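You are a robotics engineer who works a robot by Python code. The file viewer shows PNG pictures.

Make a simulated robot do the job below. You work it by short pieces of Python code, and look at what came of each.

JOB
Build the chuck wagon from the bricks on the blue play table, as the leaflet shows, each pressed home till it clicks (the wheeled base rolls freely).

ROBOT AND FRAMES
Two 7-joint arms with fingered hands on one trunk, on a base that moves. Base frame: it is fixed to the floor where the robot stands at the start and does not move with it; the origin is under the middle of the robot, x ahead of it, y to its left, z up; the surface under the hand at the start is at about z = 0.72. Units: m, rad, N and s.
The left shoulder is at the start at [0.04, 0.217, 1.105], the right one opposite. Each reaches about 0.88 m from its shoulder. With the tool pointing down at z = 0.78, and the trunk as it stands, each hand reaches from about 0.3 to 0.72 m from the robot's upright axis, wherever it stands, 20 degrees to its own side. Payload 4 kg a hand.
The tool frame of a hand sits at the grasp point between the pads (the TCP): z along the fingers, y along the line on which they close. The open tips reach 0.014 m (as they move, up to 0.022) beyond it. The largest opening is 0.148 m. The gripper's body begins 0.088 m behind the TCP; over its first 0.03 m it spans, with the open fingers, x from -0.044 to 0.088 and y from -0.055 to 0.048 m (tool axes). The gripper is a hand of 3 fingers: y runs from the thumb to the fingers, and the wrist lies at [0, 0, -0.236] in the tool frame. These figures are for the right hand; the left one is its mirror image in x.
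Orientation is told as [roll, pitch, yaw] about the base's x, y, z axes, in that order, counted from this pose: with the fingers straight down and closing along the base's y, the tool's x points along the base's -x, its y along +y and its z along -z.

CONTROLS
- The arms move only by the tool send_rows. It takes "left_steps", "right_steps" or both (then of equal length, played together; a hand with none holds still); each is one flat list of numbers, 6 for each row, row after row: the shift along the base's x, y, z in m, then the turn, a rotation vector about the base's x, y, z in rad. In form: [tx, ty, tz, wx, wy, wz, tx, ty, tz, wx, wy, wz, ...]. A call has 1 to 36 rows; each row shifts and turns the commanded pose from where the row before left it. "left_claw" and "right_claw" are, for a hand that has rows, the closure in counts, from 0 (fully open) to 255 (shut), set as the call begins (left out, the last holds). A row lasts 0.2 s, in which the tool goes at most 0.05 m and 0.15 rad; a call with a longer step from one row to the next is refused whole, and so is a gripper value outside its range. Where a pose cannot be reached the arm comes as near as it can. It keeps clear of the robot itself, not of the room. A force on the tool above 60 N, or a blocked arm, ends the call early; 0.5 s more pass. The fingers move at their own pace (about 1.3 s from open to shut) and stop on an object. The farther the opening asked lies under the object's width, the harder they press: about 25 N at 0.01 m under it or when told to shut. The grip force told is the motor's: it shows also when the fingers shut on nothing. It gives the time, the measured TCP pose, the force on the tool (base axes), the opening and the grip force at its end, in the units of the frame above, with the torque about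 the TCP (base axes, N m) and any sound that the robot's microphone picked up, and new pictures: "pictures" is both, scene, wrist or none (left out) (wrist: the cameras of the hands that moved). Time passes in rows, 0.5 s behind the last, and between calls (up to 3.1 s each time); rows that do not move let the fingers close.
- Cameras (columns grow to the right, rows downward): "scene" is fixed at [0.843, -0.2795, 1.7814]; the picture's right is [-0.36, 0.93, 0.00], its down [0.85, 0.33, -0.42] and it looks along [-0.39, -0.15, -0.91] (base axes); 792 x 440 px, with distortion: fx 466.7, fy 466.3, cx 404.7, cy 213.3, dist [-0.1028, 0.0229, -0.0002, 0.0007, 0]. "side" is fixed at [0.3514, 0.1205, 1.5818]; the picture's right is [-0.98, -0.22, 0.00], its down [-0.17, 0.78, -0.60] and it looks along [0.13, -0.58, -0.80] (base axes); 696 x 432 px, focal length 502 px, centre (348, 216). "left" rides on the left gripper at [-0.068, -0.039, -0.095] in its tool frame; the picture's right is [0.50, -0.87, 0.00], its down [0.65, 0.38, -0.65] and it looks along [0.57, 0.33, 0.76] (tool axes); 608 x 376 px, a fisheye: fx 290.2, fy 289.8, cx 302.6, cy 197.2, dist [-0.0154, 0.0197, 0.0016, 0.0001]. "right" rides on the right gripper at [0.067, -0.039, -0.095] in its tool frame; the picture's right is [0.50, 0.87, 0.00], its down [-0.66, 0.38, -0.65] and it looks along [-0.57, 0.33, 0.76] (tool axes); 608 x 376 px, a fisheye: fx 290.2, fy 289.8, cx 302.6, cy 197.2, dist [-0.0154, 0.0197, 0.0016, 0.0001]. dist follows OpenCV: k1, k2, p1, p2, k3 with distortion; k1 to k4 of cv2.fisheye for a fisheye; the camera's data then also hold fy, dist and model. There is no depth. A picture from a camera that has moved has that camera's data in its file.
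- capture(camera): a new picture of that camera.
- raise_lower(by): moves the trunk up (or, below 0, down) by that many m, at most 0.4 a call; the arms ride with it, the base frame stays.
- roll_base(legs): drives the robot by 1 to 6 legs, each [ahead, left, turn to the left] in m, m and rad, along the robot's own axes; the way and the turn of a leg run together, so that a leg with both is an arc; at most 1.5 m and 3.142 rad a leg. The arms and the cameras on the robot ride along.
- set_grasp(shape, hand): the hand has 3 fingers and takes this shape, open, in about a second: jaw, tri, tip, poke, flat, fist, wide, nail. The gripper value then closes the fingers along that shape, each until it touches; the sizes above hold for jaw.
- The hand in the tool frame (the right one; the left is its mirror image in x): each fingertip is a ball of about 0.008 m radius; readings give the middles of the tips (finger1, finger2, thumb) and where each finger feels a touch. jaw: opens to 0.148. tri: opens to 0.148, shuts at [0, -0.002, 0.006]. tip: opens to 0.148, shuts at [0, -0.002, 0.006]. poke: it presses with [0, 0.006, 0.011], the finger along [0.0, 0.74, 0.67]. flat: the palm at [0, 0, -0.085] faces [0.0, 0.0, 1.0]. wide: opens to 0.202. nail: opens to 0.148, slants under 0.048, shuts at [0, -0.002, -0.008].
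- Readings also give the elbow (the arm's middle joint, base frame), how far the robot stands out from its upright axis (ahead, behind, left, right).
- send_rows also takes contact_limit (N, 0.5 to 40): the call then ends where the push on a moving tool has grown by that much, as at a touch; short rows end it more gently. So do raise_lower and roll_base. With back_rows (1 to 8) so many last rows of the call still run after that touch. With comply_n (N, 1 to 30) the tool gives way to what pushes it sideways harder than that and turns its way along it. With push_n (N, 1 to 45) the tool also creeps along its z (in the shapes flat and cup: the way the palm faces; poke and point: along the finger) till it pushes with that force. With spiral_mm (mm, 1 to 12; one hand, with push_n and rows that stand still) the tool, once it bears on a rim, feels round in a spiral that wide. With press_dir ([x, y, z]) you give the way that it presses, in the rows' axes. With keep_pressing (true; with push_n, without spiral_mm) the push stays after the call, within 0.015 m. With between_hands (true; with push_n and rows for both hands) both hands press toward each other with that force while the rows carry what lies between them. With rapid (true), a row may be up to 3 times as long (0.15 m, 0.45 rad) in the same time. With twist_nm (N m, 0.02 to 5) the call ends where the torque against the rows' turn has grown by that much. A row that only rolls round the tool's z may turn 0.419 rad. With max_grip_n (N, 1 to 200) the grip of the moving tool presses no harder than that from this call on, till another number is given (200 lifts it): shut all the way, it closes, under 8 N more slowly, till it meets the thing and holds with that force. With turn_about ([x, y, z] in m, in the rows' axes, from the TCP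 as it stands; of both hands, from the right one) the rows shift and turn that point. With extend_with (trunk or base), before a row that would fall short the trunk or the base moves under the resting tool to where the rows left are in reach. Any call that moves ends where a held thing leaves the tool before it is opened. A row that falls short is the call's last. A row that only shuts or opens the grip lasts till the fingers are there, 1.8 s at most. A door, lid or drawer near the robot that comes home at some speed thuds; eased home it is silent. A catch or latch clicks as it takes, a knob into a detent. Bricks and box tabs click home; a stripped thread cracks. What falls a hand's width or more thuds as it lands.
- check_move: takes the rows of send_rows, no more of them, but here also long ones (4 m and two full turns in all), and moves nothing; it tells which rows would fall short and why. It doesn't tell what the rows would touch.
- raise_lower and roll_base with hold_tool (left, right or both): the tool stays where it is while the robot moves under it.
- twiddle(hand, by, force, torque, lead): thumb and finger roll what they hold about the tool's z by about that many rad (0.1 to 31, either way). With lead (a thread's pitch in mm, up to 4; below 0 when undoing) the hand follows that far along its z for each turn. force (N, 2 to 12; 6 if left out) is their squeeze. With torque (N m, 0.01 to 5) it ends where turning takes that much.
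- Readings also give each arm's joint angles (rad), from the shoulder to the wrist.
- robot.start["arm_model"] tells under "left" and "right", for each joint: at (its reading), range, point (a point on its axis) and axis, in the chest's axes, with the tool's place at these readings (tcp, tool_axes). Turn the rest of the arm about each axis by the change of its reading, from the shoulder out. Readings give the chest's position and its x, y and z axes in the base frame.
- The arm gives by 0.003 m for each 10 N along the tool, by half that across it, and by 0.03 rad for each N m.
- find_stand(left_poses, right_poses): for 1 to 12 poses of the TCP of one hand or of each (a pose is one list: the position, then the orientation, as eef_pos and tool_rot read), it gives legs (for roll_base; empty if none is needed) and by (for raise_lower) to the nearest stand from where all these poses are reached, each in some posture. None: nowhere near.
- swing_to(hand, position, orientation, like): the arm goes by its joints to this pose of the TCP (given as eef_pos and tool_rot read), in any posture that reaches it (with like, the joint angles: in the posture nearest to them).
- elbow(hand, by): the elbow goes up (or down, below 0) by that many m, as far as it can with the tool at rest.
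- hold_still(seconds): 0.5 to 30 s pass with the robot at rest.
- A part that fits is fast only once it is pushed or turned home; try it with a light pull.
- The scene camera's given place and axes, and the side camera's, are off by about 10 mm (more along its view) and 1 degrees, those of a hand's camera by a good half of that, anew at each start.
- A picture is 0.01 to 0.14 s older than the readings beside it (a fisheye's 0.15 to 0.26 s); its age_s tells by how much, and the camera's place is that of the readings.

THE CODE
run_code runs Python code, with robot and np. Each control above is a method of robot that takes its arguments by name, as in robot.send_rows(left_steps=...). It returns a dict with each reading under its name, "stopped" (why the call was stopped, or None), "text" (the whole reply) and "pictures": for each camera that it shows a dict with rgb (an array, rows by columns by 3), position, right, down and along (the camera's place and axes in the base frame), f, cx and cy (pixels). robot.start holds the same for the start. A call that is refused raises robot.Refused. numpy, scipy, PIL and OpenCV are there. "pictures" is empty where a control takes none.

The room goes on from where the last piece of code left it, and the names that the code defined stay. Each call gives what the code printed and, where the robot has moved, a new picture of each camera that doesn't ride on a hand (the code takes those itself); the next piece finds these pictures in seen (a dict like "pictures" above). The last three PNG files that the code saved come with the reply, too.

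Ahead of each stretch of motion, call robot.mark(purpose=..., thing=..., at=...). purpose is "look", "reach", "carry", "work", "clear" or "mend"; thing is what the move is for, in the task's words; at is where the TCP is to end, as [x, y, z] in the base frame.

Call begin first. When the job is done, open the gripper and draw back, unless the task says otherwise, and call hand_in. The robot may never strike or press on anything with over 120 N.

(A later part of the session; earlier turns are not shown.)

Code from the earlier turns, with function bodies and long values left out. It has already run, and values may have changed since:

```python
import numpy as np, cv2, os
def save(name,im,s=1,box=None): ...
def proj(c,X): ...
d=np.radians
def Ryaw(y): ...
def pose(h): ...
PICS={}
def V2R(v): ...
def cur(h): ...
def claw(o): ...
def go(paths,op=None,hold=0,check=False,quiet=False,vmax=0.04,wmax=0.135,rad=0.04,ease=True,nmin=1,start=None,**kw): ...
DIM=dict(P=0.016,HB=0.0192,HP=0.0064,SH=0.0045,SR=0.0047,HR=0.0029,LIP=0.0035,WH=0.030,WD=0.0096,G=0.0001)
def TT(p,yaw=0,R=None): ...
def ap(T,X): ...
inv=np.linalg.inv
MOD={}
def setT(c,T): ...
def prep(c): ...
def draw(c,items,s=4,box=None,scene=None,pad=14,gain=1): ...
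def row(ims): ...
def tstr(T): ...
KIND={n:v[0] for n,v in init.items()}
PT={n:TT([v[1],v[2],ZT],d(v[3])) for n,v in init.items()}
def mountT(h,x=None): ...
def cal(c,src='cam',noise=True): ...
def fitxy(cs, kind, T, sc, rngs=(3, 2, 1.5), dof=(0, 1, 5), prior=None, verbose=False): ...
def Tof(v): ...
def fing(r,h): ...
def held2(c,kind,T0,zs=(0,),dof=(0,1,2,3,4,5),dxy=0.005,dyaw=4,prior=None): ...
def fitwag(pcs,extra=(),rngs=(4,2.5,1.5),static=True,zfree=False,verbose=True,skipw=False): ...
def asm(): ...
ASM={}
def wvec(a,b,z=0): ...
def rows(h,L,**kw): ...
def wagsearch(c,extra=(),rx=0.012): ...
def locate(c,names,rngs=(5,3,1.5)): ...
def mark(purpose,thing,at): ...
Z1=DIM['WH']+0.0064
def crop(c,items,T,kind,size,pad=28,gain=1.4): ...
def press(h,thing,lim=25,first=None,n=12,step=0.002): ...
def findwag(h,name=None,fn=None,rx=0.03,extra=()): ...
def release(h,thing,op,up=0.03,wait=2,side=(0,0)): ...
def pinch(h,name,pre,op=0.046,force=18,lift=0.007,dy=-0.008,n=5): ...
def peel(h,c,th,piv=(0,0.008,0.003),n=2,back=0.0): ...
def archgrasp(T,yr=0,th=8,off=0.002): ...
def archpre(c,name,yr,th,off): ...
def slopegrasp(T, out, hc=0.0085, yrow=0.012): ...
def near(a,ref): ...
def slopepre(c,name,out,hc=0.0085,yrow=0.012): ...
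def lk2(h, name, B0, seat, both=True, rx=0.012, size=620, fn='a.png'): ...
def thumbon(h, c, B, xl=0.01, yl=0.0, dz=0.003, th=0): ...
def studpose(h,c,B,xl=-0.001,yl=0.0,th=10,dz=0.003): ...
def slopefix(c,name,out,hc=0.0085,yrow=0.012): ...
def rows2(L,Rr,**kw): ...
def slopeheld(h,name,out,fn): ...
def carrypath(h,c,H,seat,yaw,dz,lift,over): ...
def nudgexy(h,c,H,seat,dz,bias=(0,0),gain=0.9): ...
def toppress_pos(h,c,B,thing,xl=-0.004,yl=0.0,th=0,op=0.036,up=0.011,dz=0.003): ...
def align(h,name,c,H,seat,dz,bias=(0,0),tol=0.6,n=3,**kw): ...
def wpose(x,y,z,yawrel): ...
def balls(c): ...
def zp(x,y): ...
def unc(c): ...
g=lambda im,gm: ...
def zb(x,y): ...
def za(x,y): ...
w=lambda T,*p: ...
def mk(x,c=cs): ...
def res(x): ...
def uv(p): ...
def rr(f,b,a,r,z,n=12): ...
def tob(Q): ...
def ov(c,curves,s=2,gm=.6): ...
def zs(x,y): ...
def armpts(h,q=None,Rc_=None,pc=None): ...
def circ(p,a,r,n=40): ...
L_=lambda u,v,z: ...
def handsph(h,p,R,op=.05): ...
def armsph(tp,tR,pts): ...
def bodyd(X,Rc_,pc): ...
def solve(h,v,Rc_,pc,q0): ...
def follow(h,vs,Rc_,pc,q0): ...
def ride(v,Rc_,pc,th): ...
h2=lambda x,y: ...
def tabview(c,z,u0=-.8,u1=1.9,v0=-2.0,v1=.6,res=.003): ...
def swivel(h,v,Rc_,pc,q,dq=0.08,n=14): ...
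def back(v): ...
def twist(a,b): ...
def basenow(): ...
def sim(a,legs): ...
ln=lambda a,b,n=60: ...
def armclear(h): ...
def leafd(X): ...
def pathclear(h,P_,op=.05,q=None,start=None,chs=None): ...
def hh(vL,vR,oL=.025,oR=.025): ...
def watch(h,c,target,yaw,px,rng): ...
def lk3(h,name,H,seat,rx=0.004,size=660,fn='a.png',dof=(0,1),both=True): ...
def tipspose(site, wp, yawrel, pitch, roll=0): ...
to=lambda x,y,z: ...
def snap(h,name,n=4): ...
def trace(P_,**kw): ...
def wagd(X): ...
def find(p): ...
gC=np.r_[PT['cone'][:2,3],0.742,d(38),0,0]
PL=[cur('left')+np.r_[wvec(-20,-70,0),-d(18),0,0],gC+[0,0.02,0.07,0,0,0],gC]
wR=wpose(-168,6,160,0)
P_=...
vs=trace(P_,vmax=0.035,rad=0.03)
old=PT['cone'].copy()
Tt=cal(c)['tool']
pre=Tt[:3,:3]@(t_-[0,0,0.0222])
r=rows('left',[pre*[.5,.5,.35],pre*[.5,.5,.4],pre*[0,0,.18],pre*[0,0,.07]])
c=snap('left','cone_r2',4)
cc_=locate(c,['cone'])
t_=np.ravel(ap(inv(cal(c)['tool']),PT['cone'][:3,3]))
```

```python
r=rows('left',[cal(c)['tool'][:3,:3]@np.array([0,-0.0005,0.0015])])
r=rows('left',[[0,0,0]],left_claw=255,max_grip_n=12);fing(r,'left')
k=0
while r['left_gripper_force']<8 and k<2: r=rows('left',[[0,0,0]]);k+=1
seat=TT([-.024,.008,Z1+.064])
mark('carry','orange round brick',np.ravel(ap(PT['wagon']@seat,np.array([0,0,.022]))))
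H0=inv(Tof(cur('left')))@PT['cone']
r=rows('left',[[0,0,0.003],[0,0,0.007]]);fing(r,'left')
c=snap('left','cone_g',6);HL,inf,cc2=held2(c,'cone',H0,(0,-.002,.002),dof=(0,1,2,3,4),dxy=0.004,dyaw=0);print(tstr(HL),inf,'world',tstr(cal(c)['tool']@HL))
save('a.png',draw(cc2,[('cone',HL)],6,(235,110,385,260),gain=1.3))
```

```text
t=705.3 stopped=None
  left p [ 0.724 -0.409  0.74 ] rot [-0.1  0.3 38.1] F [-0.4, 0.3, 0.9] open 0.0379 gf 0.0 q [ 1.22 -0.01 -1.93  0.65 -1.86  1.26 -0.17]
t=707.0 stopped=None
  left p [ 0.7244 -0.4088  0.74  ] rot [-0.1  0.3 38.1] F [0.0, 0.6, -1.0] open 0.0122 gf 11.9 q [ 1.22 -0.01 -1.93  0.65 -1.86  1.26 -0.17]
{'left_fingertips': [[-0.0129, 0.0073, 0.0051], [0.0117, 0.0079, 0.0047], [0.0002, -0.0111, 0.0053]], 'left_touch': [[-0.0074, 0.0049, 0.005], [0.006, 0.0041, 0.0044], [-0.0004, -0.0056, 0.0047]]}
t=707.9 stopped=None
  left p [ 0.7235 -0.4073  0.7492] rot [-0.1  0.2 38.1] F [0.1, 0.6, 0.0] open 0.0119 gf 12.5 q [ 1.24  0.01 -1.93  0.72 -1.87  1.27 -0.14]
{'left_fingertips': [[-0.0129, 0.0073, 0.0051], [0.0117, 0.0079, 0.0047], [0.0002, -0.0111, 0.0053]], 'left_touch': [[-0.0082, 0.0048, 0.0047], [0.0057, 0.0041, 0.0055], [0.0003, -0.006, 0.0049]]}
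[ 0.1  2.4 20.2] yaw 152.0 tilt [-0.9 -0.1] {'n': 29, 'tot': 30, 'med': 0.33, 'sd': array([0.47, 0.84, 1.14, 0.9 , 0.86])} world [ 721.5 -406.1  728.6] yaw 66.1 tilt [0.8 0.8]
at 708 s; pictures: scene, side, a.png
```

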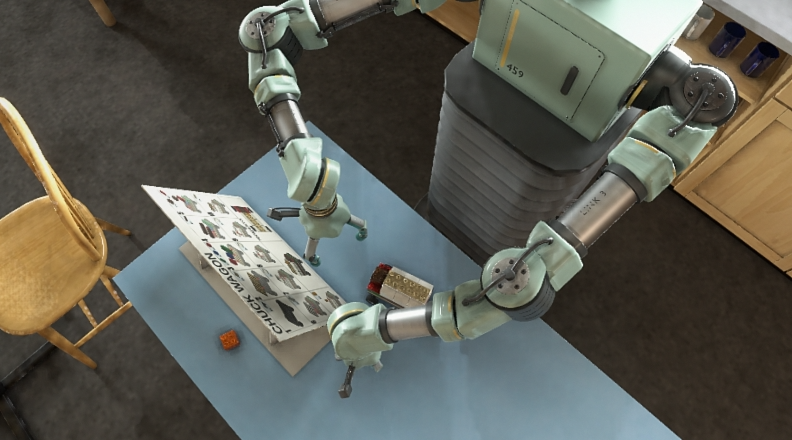

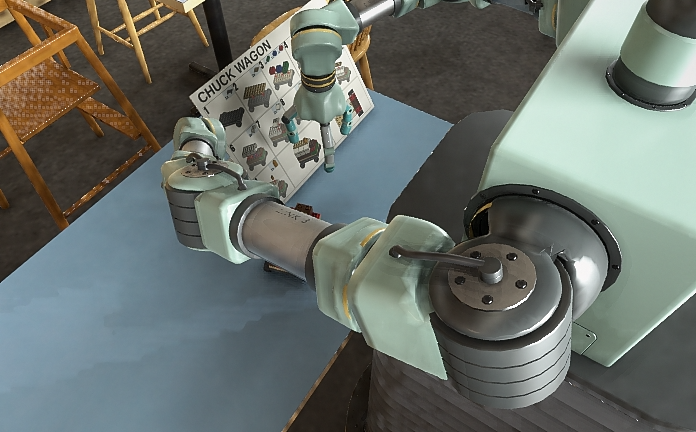

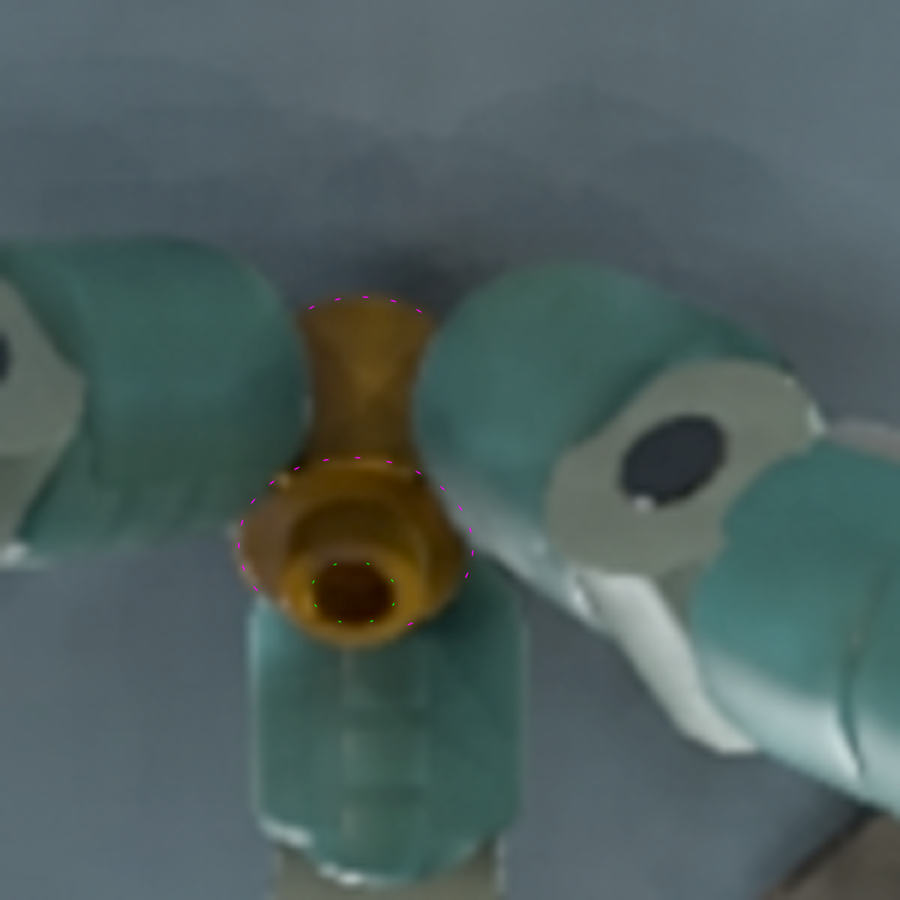

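```python
PT.pop('cone');KIND['cone']='cone'
HL[:3,:3]=np.diag([1,-1,-1.])
def conepose(H,yaw,dz,bias=(0,0)):
    p=np.ravel(ap(PT['wagon'],seat[:3,3]+[bias[0],bias[1],dz]));return np.r_[p-Ryaw(d(yaw))@H[:3,3],d(yaw),0,0]
v=conepose(HL,28,0.011);s=cur('left')
a=s+np.r_[L_(-.012,.012,.05),0,0,0];b=s+np.r_[L_(-.06,.015,0),-d(4),0,0];b[2]=v[2]+0.025
P_={'left':[a,b,v+[0,0,0.02,0,0,0],v],'right':[wpose(-163,42,156,0)]}
vs=trace(P_,vmax=0.035,rad=0.03)
print([round(hh(a,b,.02,.10)*1e3) for a,b in zip(vs['left'],vs['right'])])
print([round((wagd(handsph('left',b[:3],V2R(b),.02)[0])-handsph('left',b[:3],V2R(b),.02)[1]).min()*1e3) for b in vs['left']])
print([round((leafd(handsph('left',b[:3],V2R(b),.02)[0])-handsph('left',b[:3],V2R(b),.02)[1]).min()*1e3) for b in vs['left']])
mark('carry','orange round brick',v)
r=go(P_,vmax=0.035,rad=0.03);fing(r,'left')
c,HL2=lk3('left','cone',HL,seat,rx=0.006)
```

```text
[119, 120, 123, 125, 122, 103, 77, 53, 38, 39]
[47, 45, 52, 57, 62, 55, 33, 25, 15, 4]
[28, 36, 40, 42, 58, 74, 90, 112, 124, 119]
t=711.0 stopped=None
  left p [ 0.5629 -0.4121  0.8525] rot [ 0.1 -0.2 27.8] F [-0.4, -0.9, 0.0] open 0.0119 gf 11.7 q [ 1.49  0.13 -1.97  1.66 -2.09  1.38  0.46]
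  right p [ 0.5179 -0.5455  0.8756] rot [ 0.1  0.1 86.1] F [-2.0, 0.4, -0.1] open 0.0989 gf 0.0 q [ 1.28  0.65 -1.6   1.92 -2.41  1.75  0.44]
   miss mm [ 0.2 -0.7  0.2] deg [-0.21  0.21 -0.15]
   miss mm [0.1 0.1 0.6] deg [ 0.18 -0.11  0.06]
{'left_fingertips': [[-0.0129, 0.0073, 0.0051], [0.0117, 0.0079, 0.0047], [0.0002, -0.0111, 0.0053]], 'left_touch': [[-0.0079, 0.0048, 0.0049], [0.0059, 0.0037, 0.0051], [-0.0002, -0.0064, 0.0049]]}
 wagon [ 569.8 -386.2  719. ] yaw 86.0 tilt [0. 0.] moved [-0.3  1.4] | in hand [-0.1  2.1 20.2] yaw 0.0 tilt [0. 0.] 21 24 0.24
 OFF [-0.02 -1.43 12.17] yaw 121.7 tilt [-0.1  0.1]
at 711 s; pictures: scene, side, a.png
```

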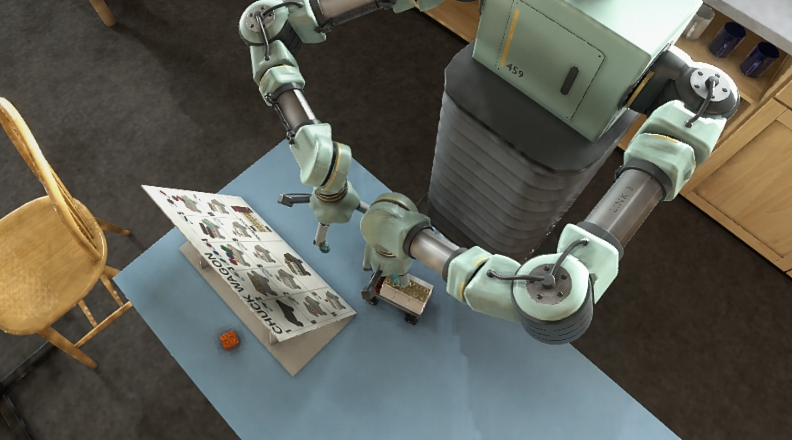

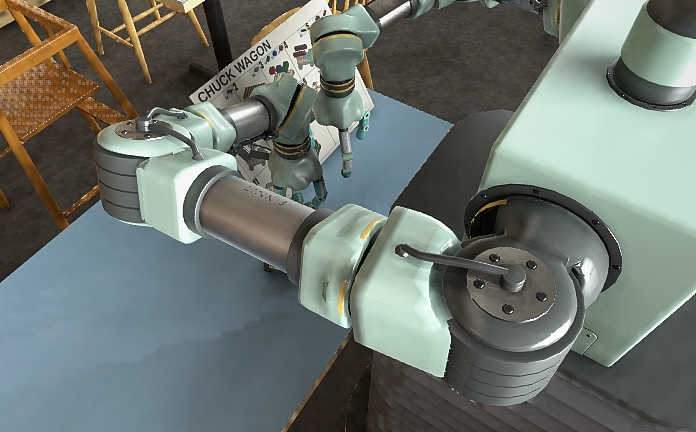

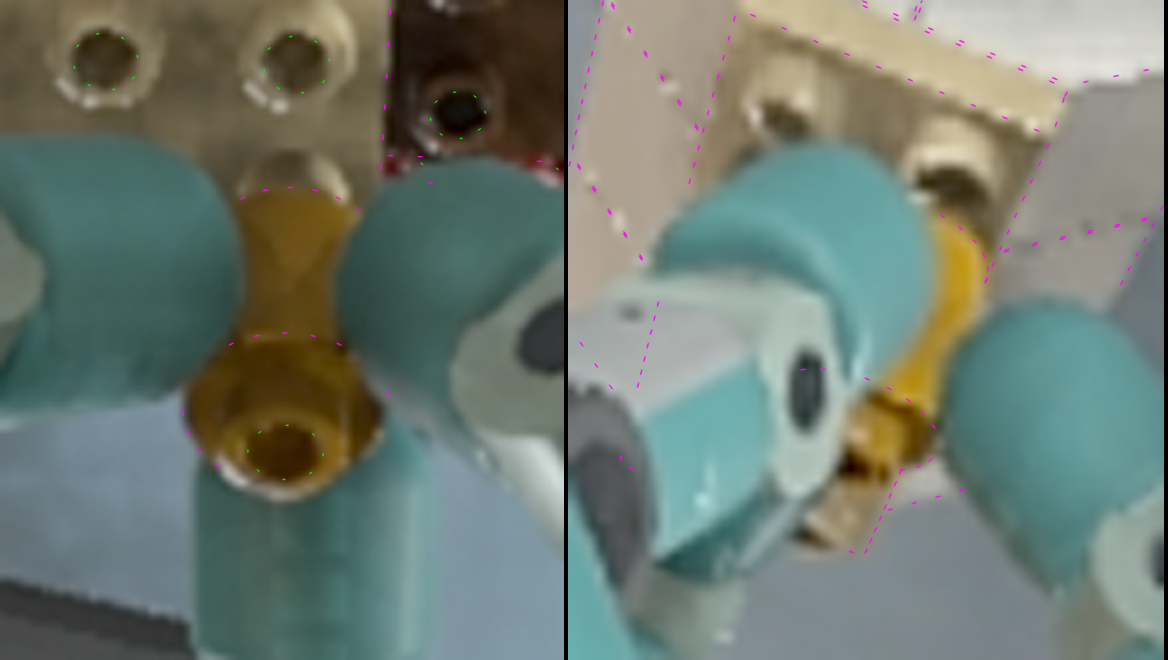

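```python
import inspect
st=wvec(0.0,1.43,-5.7)
mark('carry','orange round brick',pose('left')[0]+st)
r=rows('left',[st/2,st/2,[0,0,0]])
c,HL2=lk3('left','cone',HL,seat,rx=0.004)
print(balls(c))
```

```text
t=711.9 stopped=None
  left p [ 0.5619 -0.4117  0.8467] rot [ 0.  -0.2 27.8] F [0.1, -0.4, 0.5] open 0.0122 gf 11.3 q [ 1.48  0.13 -1.98  1.65 -2.1   1.38  0.46]
 wagon [ 569.5 -386.5  719. ] yaw 86.1 tilt [0. 0.] moved [-0.3  0.2] | in hand [-0.1  2.3 20.2] yaw 0.0 tilt [0. 0.] 22 24 0.24
 OFF [-0.04 -0.92  6.94] yaw 121.7 tilt [-0.1  0.1]
[[-10.06677891  -1.9642589  123.9294419 ]
 [-25.40798507  22.64616271 124.5439789 ]
 [-37.77773486  -0.8981513  123.96431978]]
at 712 s; pictures: scene, side, a.png
```

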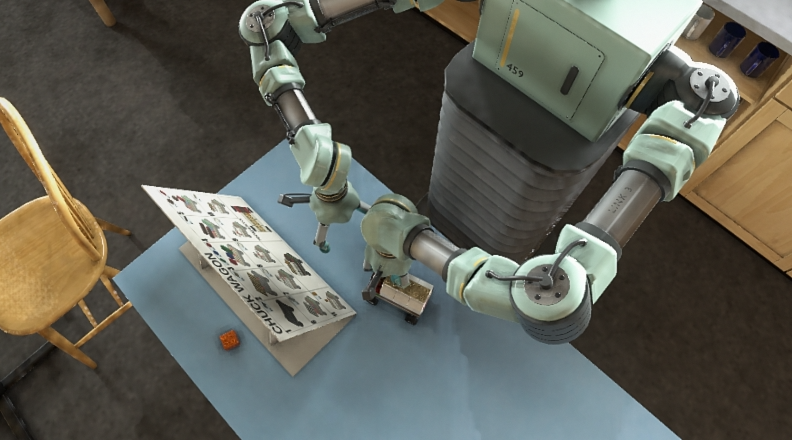

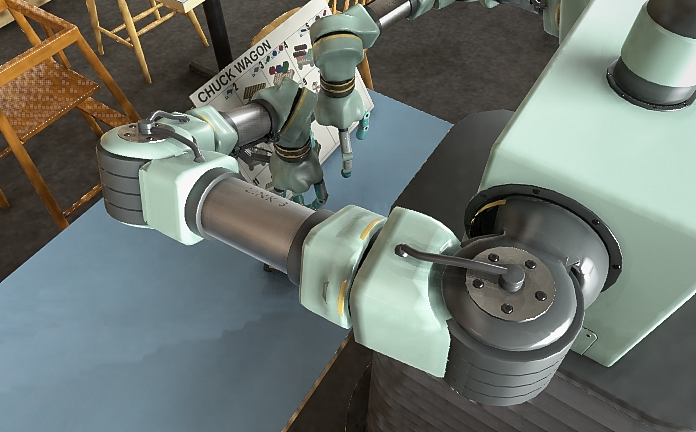

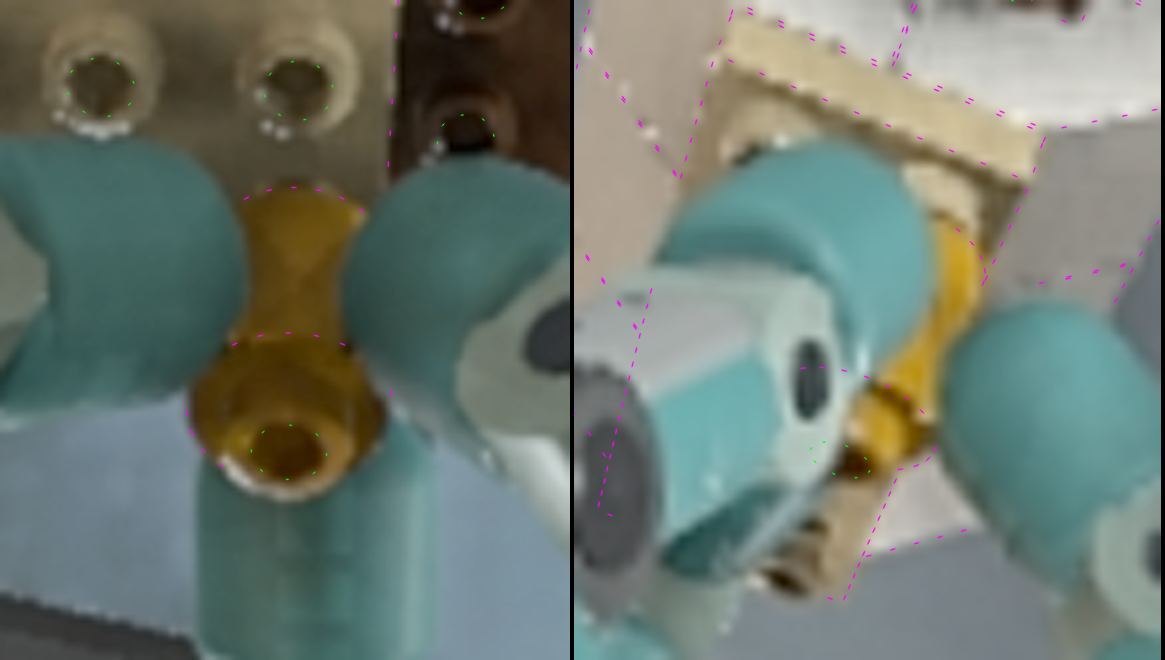

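```python
st=wvec(0.0,0.9,-1.3)
mark('carry','orange round brick',pose('left')[0]+st)
r=rows('left',[st,[0,0,0]])
c,HL2=lk3('left','cone',HL2,seat,rx=0.003)
print(balls(c))
```

```text
t=712.7 stopped=None
  left p [ 0.5604 -0.4117  0.8453] rot [ 0.1 -0.2 27.7] F [0.5, 0.7, -1.4] open 0.0122 gf 12.6 q [ 1.48  0.12 -1.98  1.65 -2.1   1.38  0.47]
 wagon [ 570.  -386.2  719. ] yaw 86.0 tilt [0. 0.] moved [ 0.3 -0.5] | in hand [-0.2  2.3 20.2] yaw 0.0 tilt [0. 0.] 26 26 0.3
 OFF [-0.09  1.44  4.21] yaw 121.7 tilt [-0.1  0.1]
[[-10.18359831   0.40969882 121.19068894]
 [-25.5377895   25.01149885 121.82579675]
 [-37.89510195   1.46071349 121.24375354]]
at 713 s; pictures: scene, side, a.png
```

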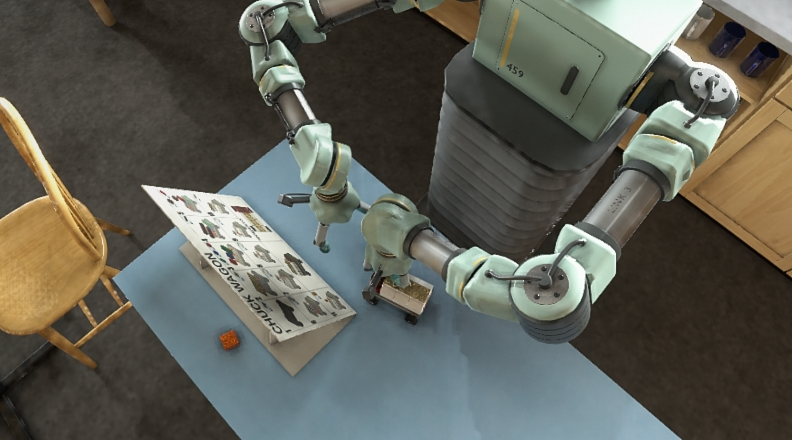

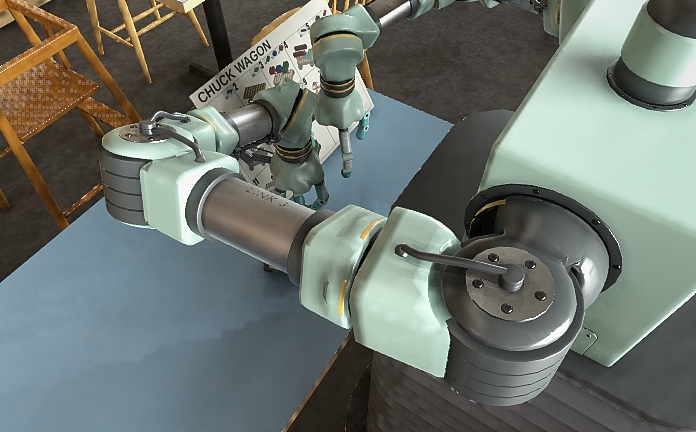

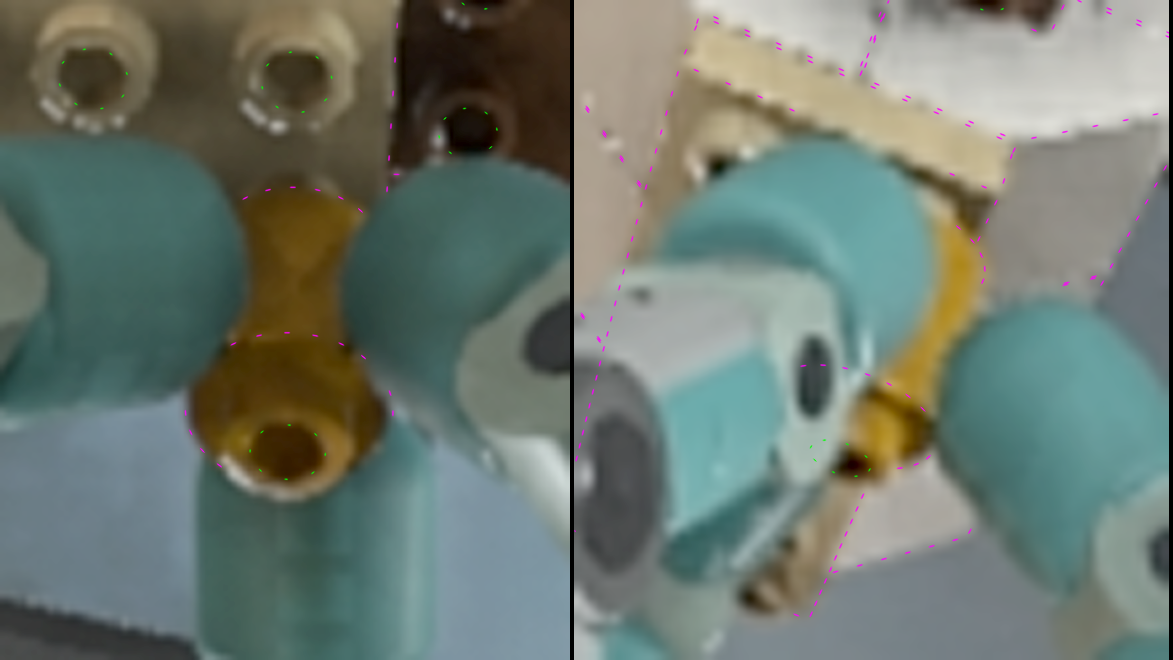

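```python
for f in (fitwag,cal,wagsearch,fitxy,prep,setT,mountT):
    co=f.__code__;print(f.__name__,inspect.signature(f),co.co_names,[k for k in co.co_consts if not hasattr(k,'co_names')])
for n in ('P162','P163','P164','P162o','P163o','P164o'):
    p=PICS[n];k=cal(p);print(n,[x for x in p.keys()]) if n in('P164',) else None
    print(n,np.round(p['tp']*1e3,2),np.round(k['tool'][:3,3]*1e3,2),{a:np.round(v,4) for a,v in p.items() if a in('dp','corr','dT','off','pd')})
```

```text
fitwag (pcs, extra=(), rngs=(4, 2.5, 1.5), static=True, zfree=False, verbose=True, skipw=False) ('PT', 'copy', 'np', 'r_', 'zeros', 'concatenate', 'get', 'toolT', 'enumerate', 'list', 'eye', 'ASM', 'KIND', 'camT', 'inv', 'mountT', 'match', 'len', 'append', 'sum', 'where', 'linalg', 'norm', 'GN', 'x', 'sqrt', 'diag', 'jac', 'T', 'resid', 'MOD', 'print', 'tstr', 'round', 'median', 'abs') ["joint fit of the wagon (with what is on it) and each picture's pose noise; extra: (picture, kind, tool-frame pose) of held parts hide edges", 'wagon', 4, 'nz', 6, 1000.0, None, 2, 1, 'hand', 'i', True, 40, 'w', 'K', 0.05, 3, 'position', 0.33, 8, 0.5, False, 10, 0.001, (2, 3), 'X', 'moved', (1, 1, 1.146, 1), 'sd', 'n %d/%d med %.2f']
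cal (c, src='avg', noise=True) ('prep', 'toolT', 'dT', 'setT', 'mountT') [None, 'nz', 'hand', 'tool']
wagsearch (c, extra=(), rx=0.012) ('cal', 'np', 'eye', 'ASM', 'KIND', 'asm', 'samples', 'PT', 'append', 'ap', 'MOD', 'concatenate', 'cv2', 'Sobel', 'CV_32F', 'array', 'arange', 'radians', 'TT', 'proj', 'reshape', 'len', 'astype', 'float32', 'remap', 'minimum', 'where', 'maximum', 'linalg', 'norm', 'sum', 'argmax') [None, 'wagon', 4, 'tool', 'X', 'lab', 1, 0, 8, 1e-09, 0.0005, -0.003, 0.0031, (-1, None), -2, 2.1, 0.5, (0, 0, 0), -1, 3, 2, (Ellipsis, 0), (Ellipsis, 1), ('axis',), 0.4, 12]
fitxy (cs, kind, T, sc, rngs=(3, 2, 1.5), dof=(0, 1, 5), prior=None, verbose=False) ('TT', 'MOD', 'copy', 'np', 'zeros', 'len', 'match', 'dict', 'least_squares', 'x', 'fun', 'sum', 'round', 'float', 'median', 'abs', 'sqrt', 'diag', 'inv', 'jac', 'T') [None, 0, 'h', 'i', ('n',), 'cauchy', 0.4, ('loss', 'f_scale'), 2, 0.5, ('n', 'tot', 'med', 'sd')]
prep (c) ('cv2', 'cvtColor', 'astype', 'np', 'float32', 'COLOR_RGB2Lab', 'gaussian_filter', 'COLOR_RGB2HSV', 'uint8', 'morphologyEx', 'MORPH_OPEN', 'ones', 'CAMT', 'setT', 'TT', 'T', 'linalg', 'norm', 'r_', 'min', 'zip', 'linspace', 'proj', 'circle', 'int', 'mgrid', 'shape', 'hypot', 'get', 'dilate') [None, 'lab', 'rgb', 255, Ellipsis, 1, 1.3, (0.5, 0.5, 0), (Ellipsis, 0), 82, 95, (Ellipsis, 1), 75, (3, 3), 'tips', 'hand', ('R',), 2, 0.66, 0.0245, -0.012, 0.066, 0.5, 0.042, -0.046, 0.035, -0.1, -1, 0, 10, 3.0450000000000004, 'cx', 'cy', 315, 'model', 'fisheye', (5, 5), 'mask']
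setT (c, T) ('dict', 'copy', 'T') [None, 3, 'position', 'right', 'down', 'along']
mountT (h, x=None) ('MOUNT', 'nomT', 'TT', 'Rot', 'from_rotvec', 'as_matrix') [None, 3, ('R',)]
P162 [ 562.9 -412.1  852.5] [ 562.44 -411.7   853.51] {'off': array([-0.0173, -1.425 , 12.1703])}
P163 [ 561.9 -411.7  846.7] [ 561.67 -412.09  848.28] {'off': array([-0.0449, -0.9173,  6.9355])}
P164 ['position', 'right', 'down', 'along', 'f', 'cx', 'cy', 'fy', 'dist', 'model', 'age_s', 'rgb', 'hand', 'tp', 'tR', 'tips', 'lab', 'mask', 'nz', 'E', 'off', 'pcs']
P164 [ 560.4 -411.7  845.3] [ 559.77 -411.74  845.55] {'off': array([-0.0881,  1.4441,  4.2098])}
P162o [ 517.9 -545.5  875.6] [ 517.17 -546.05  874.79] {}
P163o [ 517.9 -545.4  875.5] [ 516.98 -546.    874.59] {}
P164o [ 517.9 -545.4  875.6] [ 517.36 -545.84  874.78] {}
at 713 s; pictures: none, as the robot has not moved
```

```python
import cv2
from PIL import Image
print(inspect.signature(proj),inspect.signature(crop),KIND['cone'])
W=PT['wagon']
for n in ('P164','P164o'):
    k=cal(PICS[n]);print(n,'cam in wagon',np.round(np.ravel(ap(inv(W),k['position']))*1e3,1))
def zoomov(k,ctr,half,Z,curves):
    uv=np.ravel(proj(k,ctr[None]))[:2];u0,v0=int(uv[0]-half),int(uv[1]-half)
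    im=k['rgb'][v0:v0+2*half,u0:u0+2*half];im=cv2.resize(im,None,fx=Z,fy=Z,interpolation=cv2.INTER_CUBIC)
    im=np.clip(im.astype(float)*1.25,0,255).astype(np.uint8).copy()
    for P,col in curves:
        q=np.array(proj(k,P)).reshape(len(P),-1)[:,:2]
        for a in q: cv2.circle(im,(int((a[0]-u0+.5)*Z),int((a[1]-v0+.5)*Z)),1,col,-1)
    return im
th=np.linspace(0,2*np.pi,60)
def circ(x,y,z,r): return ap(W,np.c_[x+r*np.cos(th),y+r*np.sin(th),z+0*th]*1e-3)
print(seat[:3,3]*1e3, {k:(v if np.isscalar(v) else type(v)) for k,v in MOD[KIND['cone']].items()} if isinstance(MOD[KIND['cone']],dict) else type(MOD[KIND['cone']]))
m=MOD[KIND['cone']]
X=m['X'];print(np.unique(np.round(np.c_[np.hypot(X[:,0],X[:,1]),X[:,2]]*1e3,1),axis=0))
```

```text
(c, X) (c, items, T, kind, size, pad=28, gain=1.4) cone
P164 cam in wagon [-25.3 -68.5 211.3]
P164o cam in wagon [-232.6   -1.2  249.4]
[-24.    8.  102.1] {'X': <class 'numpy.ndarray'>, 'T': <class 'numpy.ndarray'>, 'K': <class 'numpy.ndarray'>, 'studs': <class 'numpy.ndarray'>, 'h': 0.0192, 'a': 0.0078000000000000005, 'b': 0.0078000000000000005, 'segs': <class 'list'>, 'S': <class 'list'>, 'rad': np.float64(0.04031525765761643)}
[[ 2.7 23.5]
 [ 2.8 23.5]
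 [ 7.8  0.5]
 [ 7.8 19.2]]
at 713 s; pictures: none, as the robot has not moved
```

```python
po=snap('right','Q1',n=12)
po['nz']=PICS['P164o']['nz']
k=cal(po)
def seg(a,b,n=40): return ap(W,np.linspace(a,b,n)*1e-3)
ims=[]
for dy in (0,1.44):
    z0=102.1+4.8
    cur_=[(circ(-24,8+dy,z0+19.2,7.8),(255,0,255)),(circ(-24,8+dy,z0+.5,7.8),(0,255,255)),(circ(-24,8+dy,z0+23.5,2.8),(0,255,0)),(seg([-24,8+dy-7.8,z0],[-24,8+dy-7.8,z0+19.2],14),(255,0,0)),
      (seg([-32,-15.8,102.1],[64,-15.8,102.1]),(255,255,0)),(seg([-32,15.8,102.1],[64,15.8,102.1]),(255,255,0)),(seg([-31.8,-15.8,102.1],[-31.8,15.8,102.1]),(255,255,0)),(seg([-31.8,-15.8,95.7],[-31.8,15.8,95.7]),(255,255,0))]
    ims.append(zoomov(k,np.ravel(ap(W,np.array([-24,4,112])*1e-3)),28,13,cur_))
Image.fromarray(np.hstack(ims)).save('a.png')
```

```text
at 713 s; pictures: a.png
```

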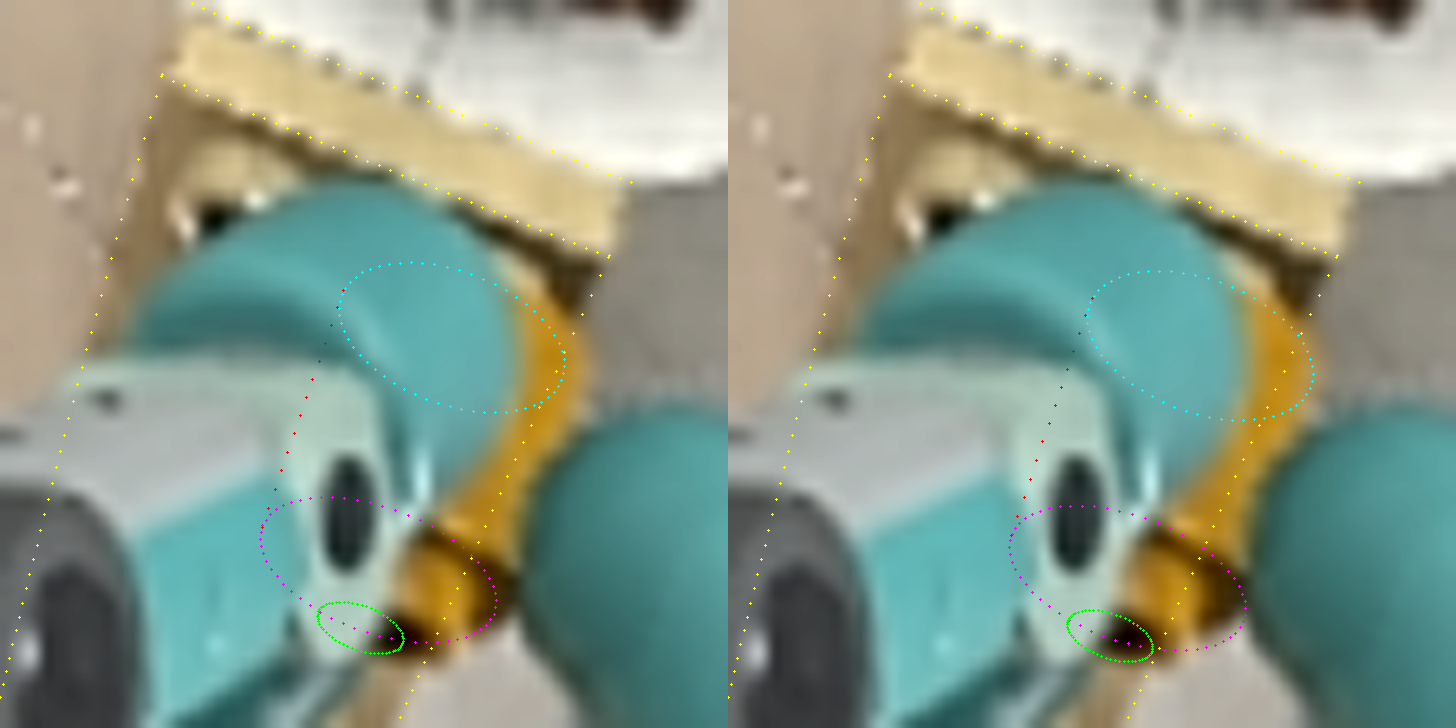

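```python
st=wvec(0.0,-1.2,0.4)
mark('carry','orange round brick',pose('left')[0]+st)
r=rows('left',[st,[0,0,0]])
c,HL2=lk3('left','cone',HL2,seat,rx=0.003)
W=PT['wagon']
def conechk(po,dys,dz):
    k=cal(po);ims=[]
    for dy in dys:
        z0=102.1+dz
        cur_=[(circ(-24,8+dy,z0+19.2,7.8),(255,0,255)),(circ(-24,8+dy,z0+.5,7.8),(0,255,255)),(circ(-24,8+dy,z0+23.5,2.8),(0,255,0)),
          (seg([-32,-15.8,102.1],[64,-15.8,102.1]),(255,255,0)),(seg([-32,15.8,102.1],[64,15.8,102.1]),(255,255,0)),(seg([-31.8,-15.8,102.1],[-31.8,15.8,102.1]),(255,255,0)),(seg([-31.8,-15.8,95.7],[-31.8,15.8,95.7]),(255,255,0))]
        ims.append(zoomov(k,np.ravel(ap(W,np.array([-24,4,112])*1e-3)),28,13,cur_))
    Image.fromarray(np.hstack(ims)).save('b.png')
conechk(c['pcs'][1],(0,0.8),5)
```

```text
t=713.2 stopped=None
  left p [ 0.5624 -0.4111  0.8472] rot [ 0.1 -0.2 27.7] F [-0.7, -0.2, -0.5] open 0.0122 gf 12.6 q [ 1.48  0.12 -1.98  1.65 -2.1   1.38  0.46]
 wagon [ 570.6 -386.4  719. ] yaw 86.0 tilt [0. 0.] moved [-0.1 -0.6] | in hand [-0.1  2.3 20.2] yaw 0.0 tilt [0. 0.] 24 25 0.29
 OFF [-0.46  0.75  4.23] yaw 121.7 tilt [-0.1  0. ]
at 713 s; pictures: scene, side, a.png, b.png
```

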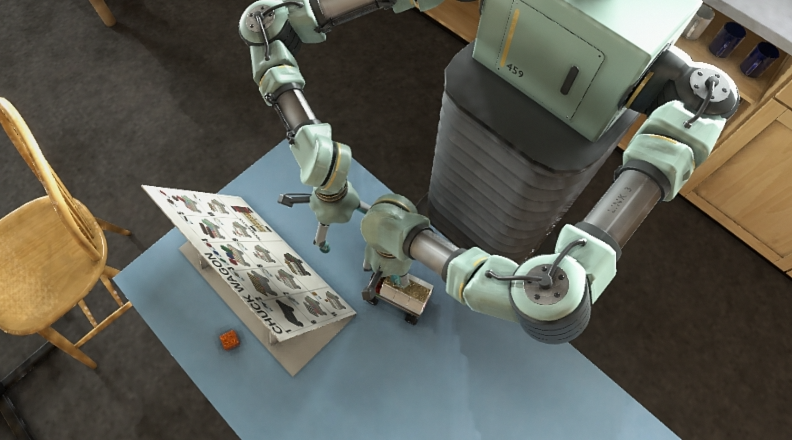

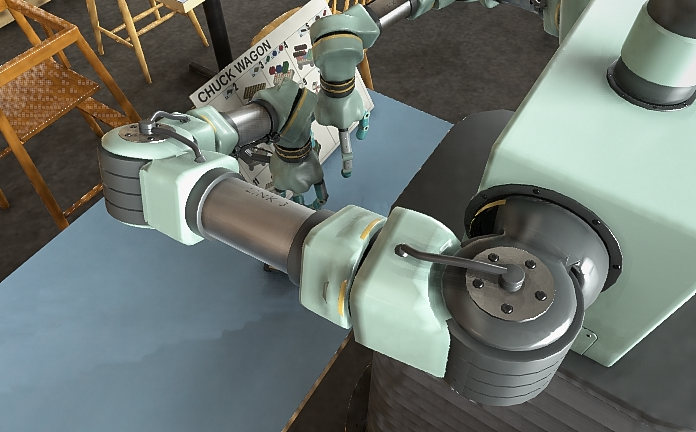

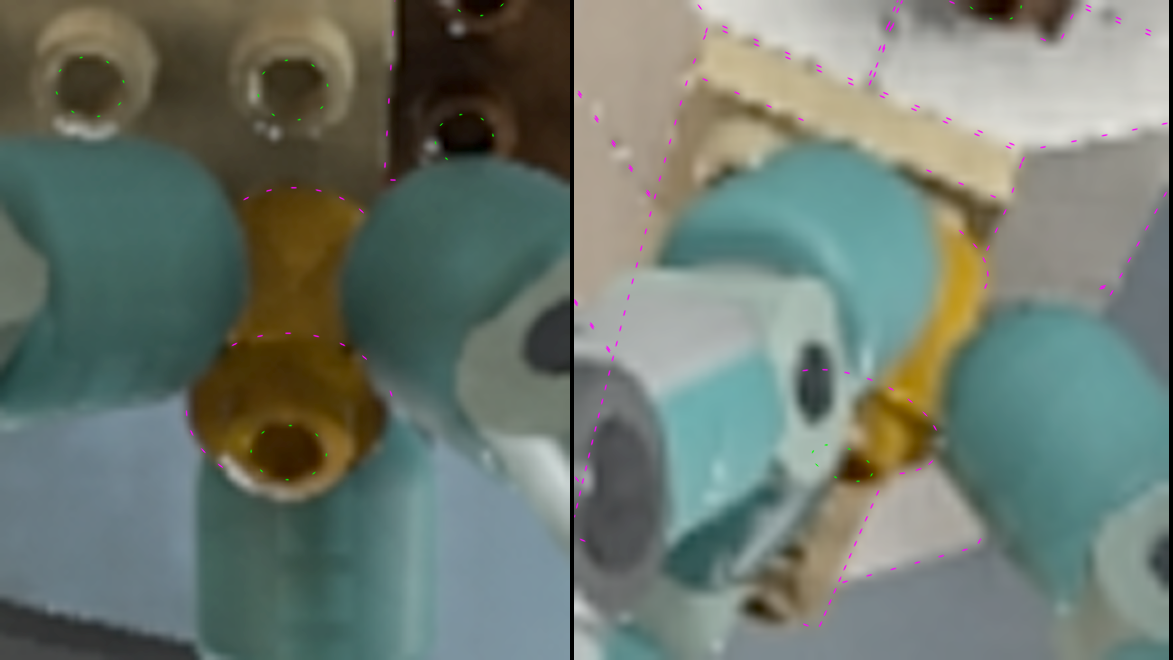

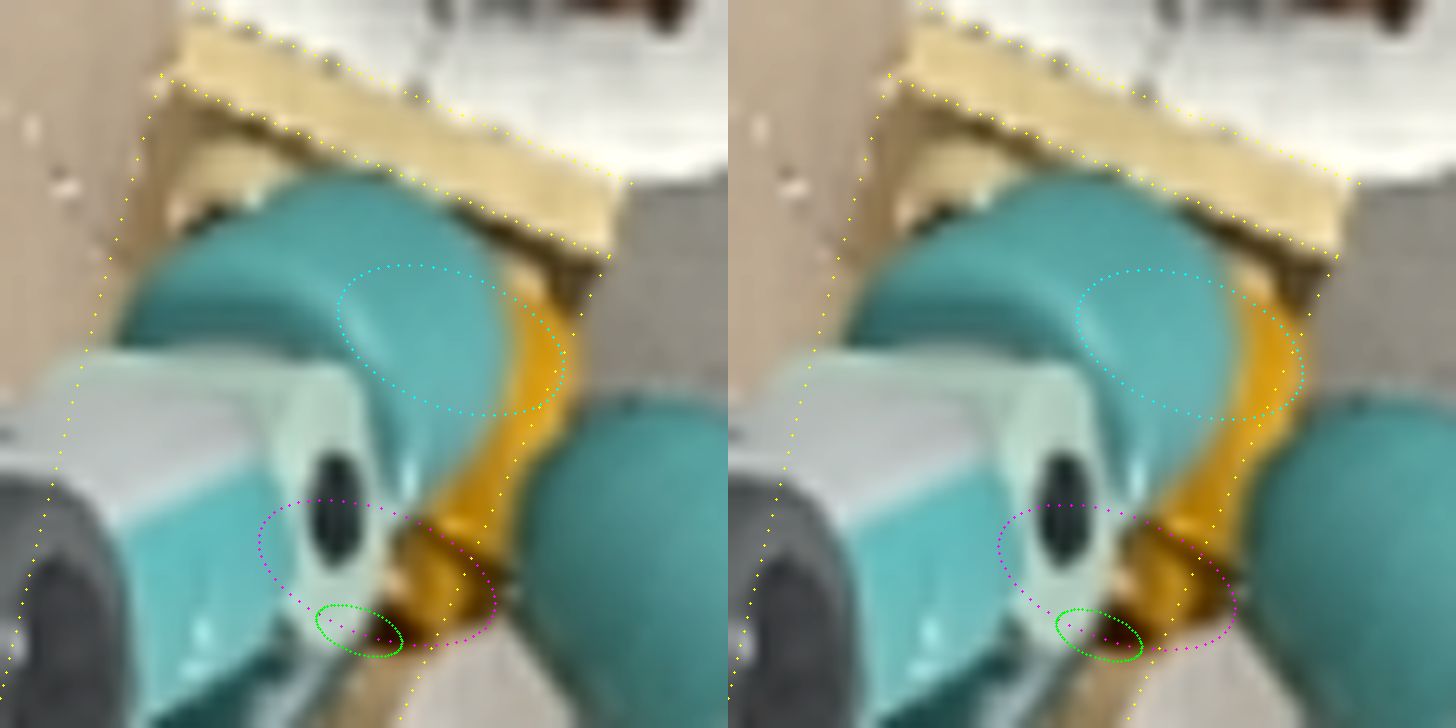

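```python
r=press('left','orange round brick',lim=15,first=wvec(0.4,-0.6,0),n=11,step=0.0013)
print(r['text'][-600:])
c,HL3=lk3('left','cone',HL2,seat,rx=0.008)
```

```text
t=716.3 stopped=stopped in row 12 (left hand): the force on the tool changed by as much as was asked; the commanded pose now lies on the row's line, as far along as the tool got heard=click
  left p [ 0.5617 -0.4134  0.8414] rot [ 0.1 -0.1 27.7] F [-1.3, 1.0, 3.1] open 0.0119 gf 12.4 q [ 1.47  0.12 -1.98  1.63 -2.1   1.37  0.46]
  >> ['heard: click']
{'left_fingertips': [[-0.0117, 0.0079, 0.0045], [0.0117, 0.0079, 0.0047], [0.0002, -0.0111, 0.0053]], 'left_touch': [[-0.0068, 0.0058, 0.0045], [0.0077, 0.0047, 0.0046], [-0.0001, -0.0047, 0.0054]]}
ngles: [1.279, 0.649, -1.604, 1.913, -2.405, 1.754, 0.443]
right_elbow: [0.3258, -0.7463, 1.1551]
left joints allow a turn about the tool's z of: [3.491, -2.967]
trunk travel left (down, up): [-0.415, 0.091]
robot x, y, heading: [0.1629, -0.2374, -0.364]
stands out: [0.544, 0.276, 0.296, 0.477]
chest position: [0.165, -0.2401, 1.2432]
chest axes: [[0.9335, -0.3586, -0.0047], [0.3586, 0.9335, 0.001], [0.004, -0.0027, 1.0]]
heard: click
stopped in row 12 (left hand): the force on the tool changed by as much as was asked; the commanded pose now lies on the row's line, as far along as the tool got
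 wagon [ 569.3 -387.9  719. ] yaw 86.0 tilt [0. 0.] moved [-1.6  1.2] | in hand [ 0.8  3.1 20.2] yaw 0.0 tilt [0. 0.] 21 26 0.2
 OFF [-0.09  0.45 -0.68] yaw 121.7 tilt [-0. -0.]
at 717 s; pictures: scene, side, a.png
```

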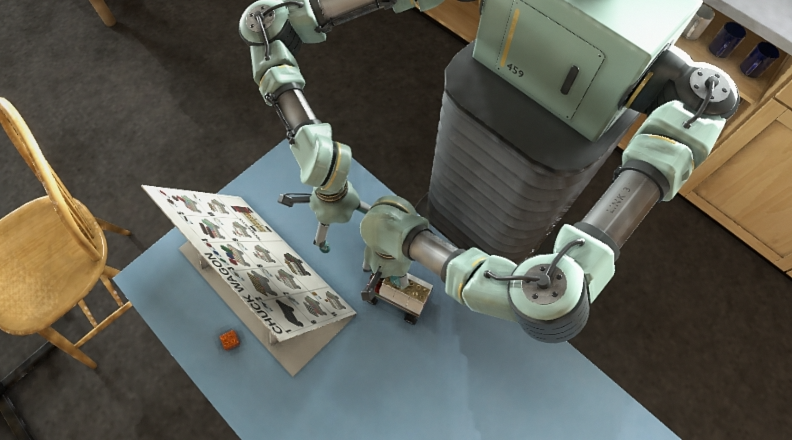

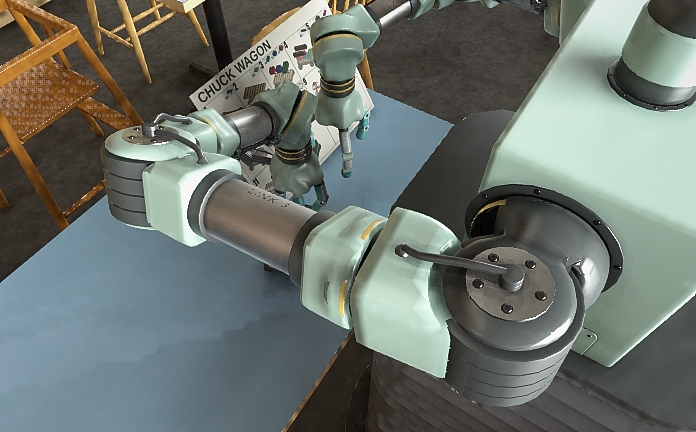

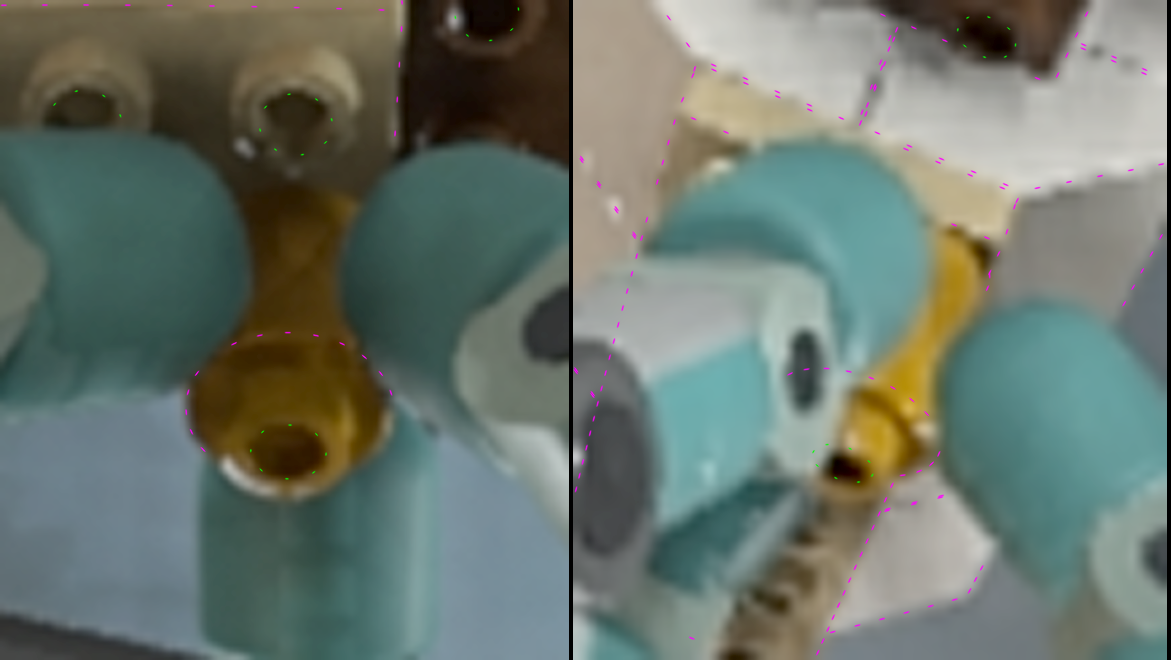

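```python
ASM['cone']=seat.copy()
r=release('left','orange round brick',0.028,up=0.05)
fing(r,'left')
cL=snap('left','F1');cR=snap('right','F1o')
wagsearch(cL,[],0.012);fitwag([cL,cR],[],(3,2,1.5))
Image.fromarray(np.vstack([cv2.resize(p['rgb'],None,fx=2,fy=2,interpolation=cv2.INTER_CUBIC) for p in (cL,cR)])).save('a.png')
B=PT['wagon']@seat
save('b.png',row([crop(cal(p),asm(),B,'cone',660) for p in (cL,cR)]))
```

```text
t=719.1 stopped=None
  left p [ 0.5638 -0.4115  0.8902] rot [-0.1 -0.2 27.8] F [1.0, -1.0, 0.1] open 0.0285 gf 0.1 q [ 1.56  0.14 -1.94  1.7  -2.05  1.43  0.45]
{'left_fingertips': [[-0.019, 0.0112, 0.0062], [0.0188, 0.011, 0.0065], [0.0004, -0.0209, 0.0059]]}
wagon [ 570.6 -381.2  719. ] yaw 86.0 tilt [0. 0.] moved [-0.24 -0.33 -0.    0.03] sd [0.74 0.75 0.12] n 1463/1600 med 0.28 nz [-0.1 -0.   1.  -1.   0.2  0.3 -0.   0.4  0.5 -0.2 -0.2 -0.8]
at 719 s; pictures: scene, side, a.png, b.png
```

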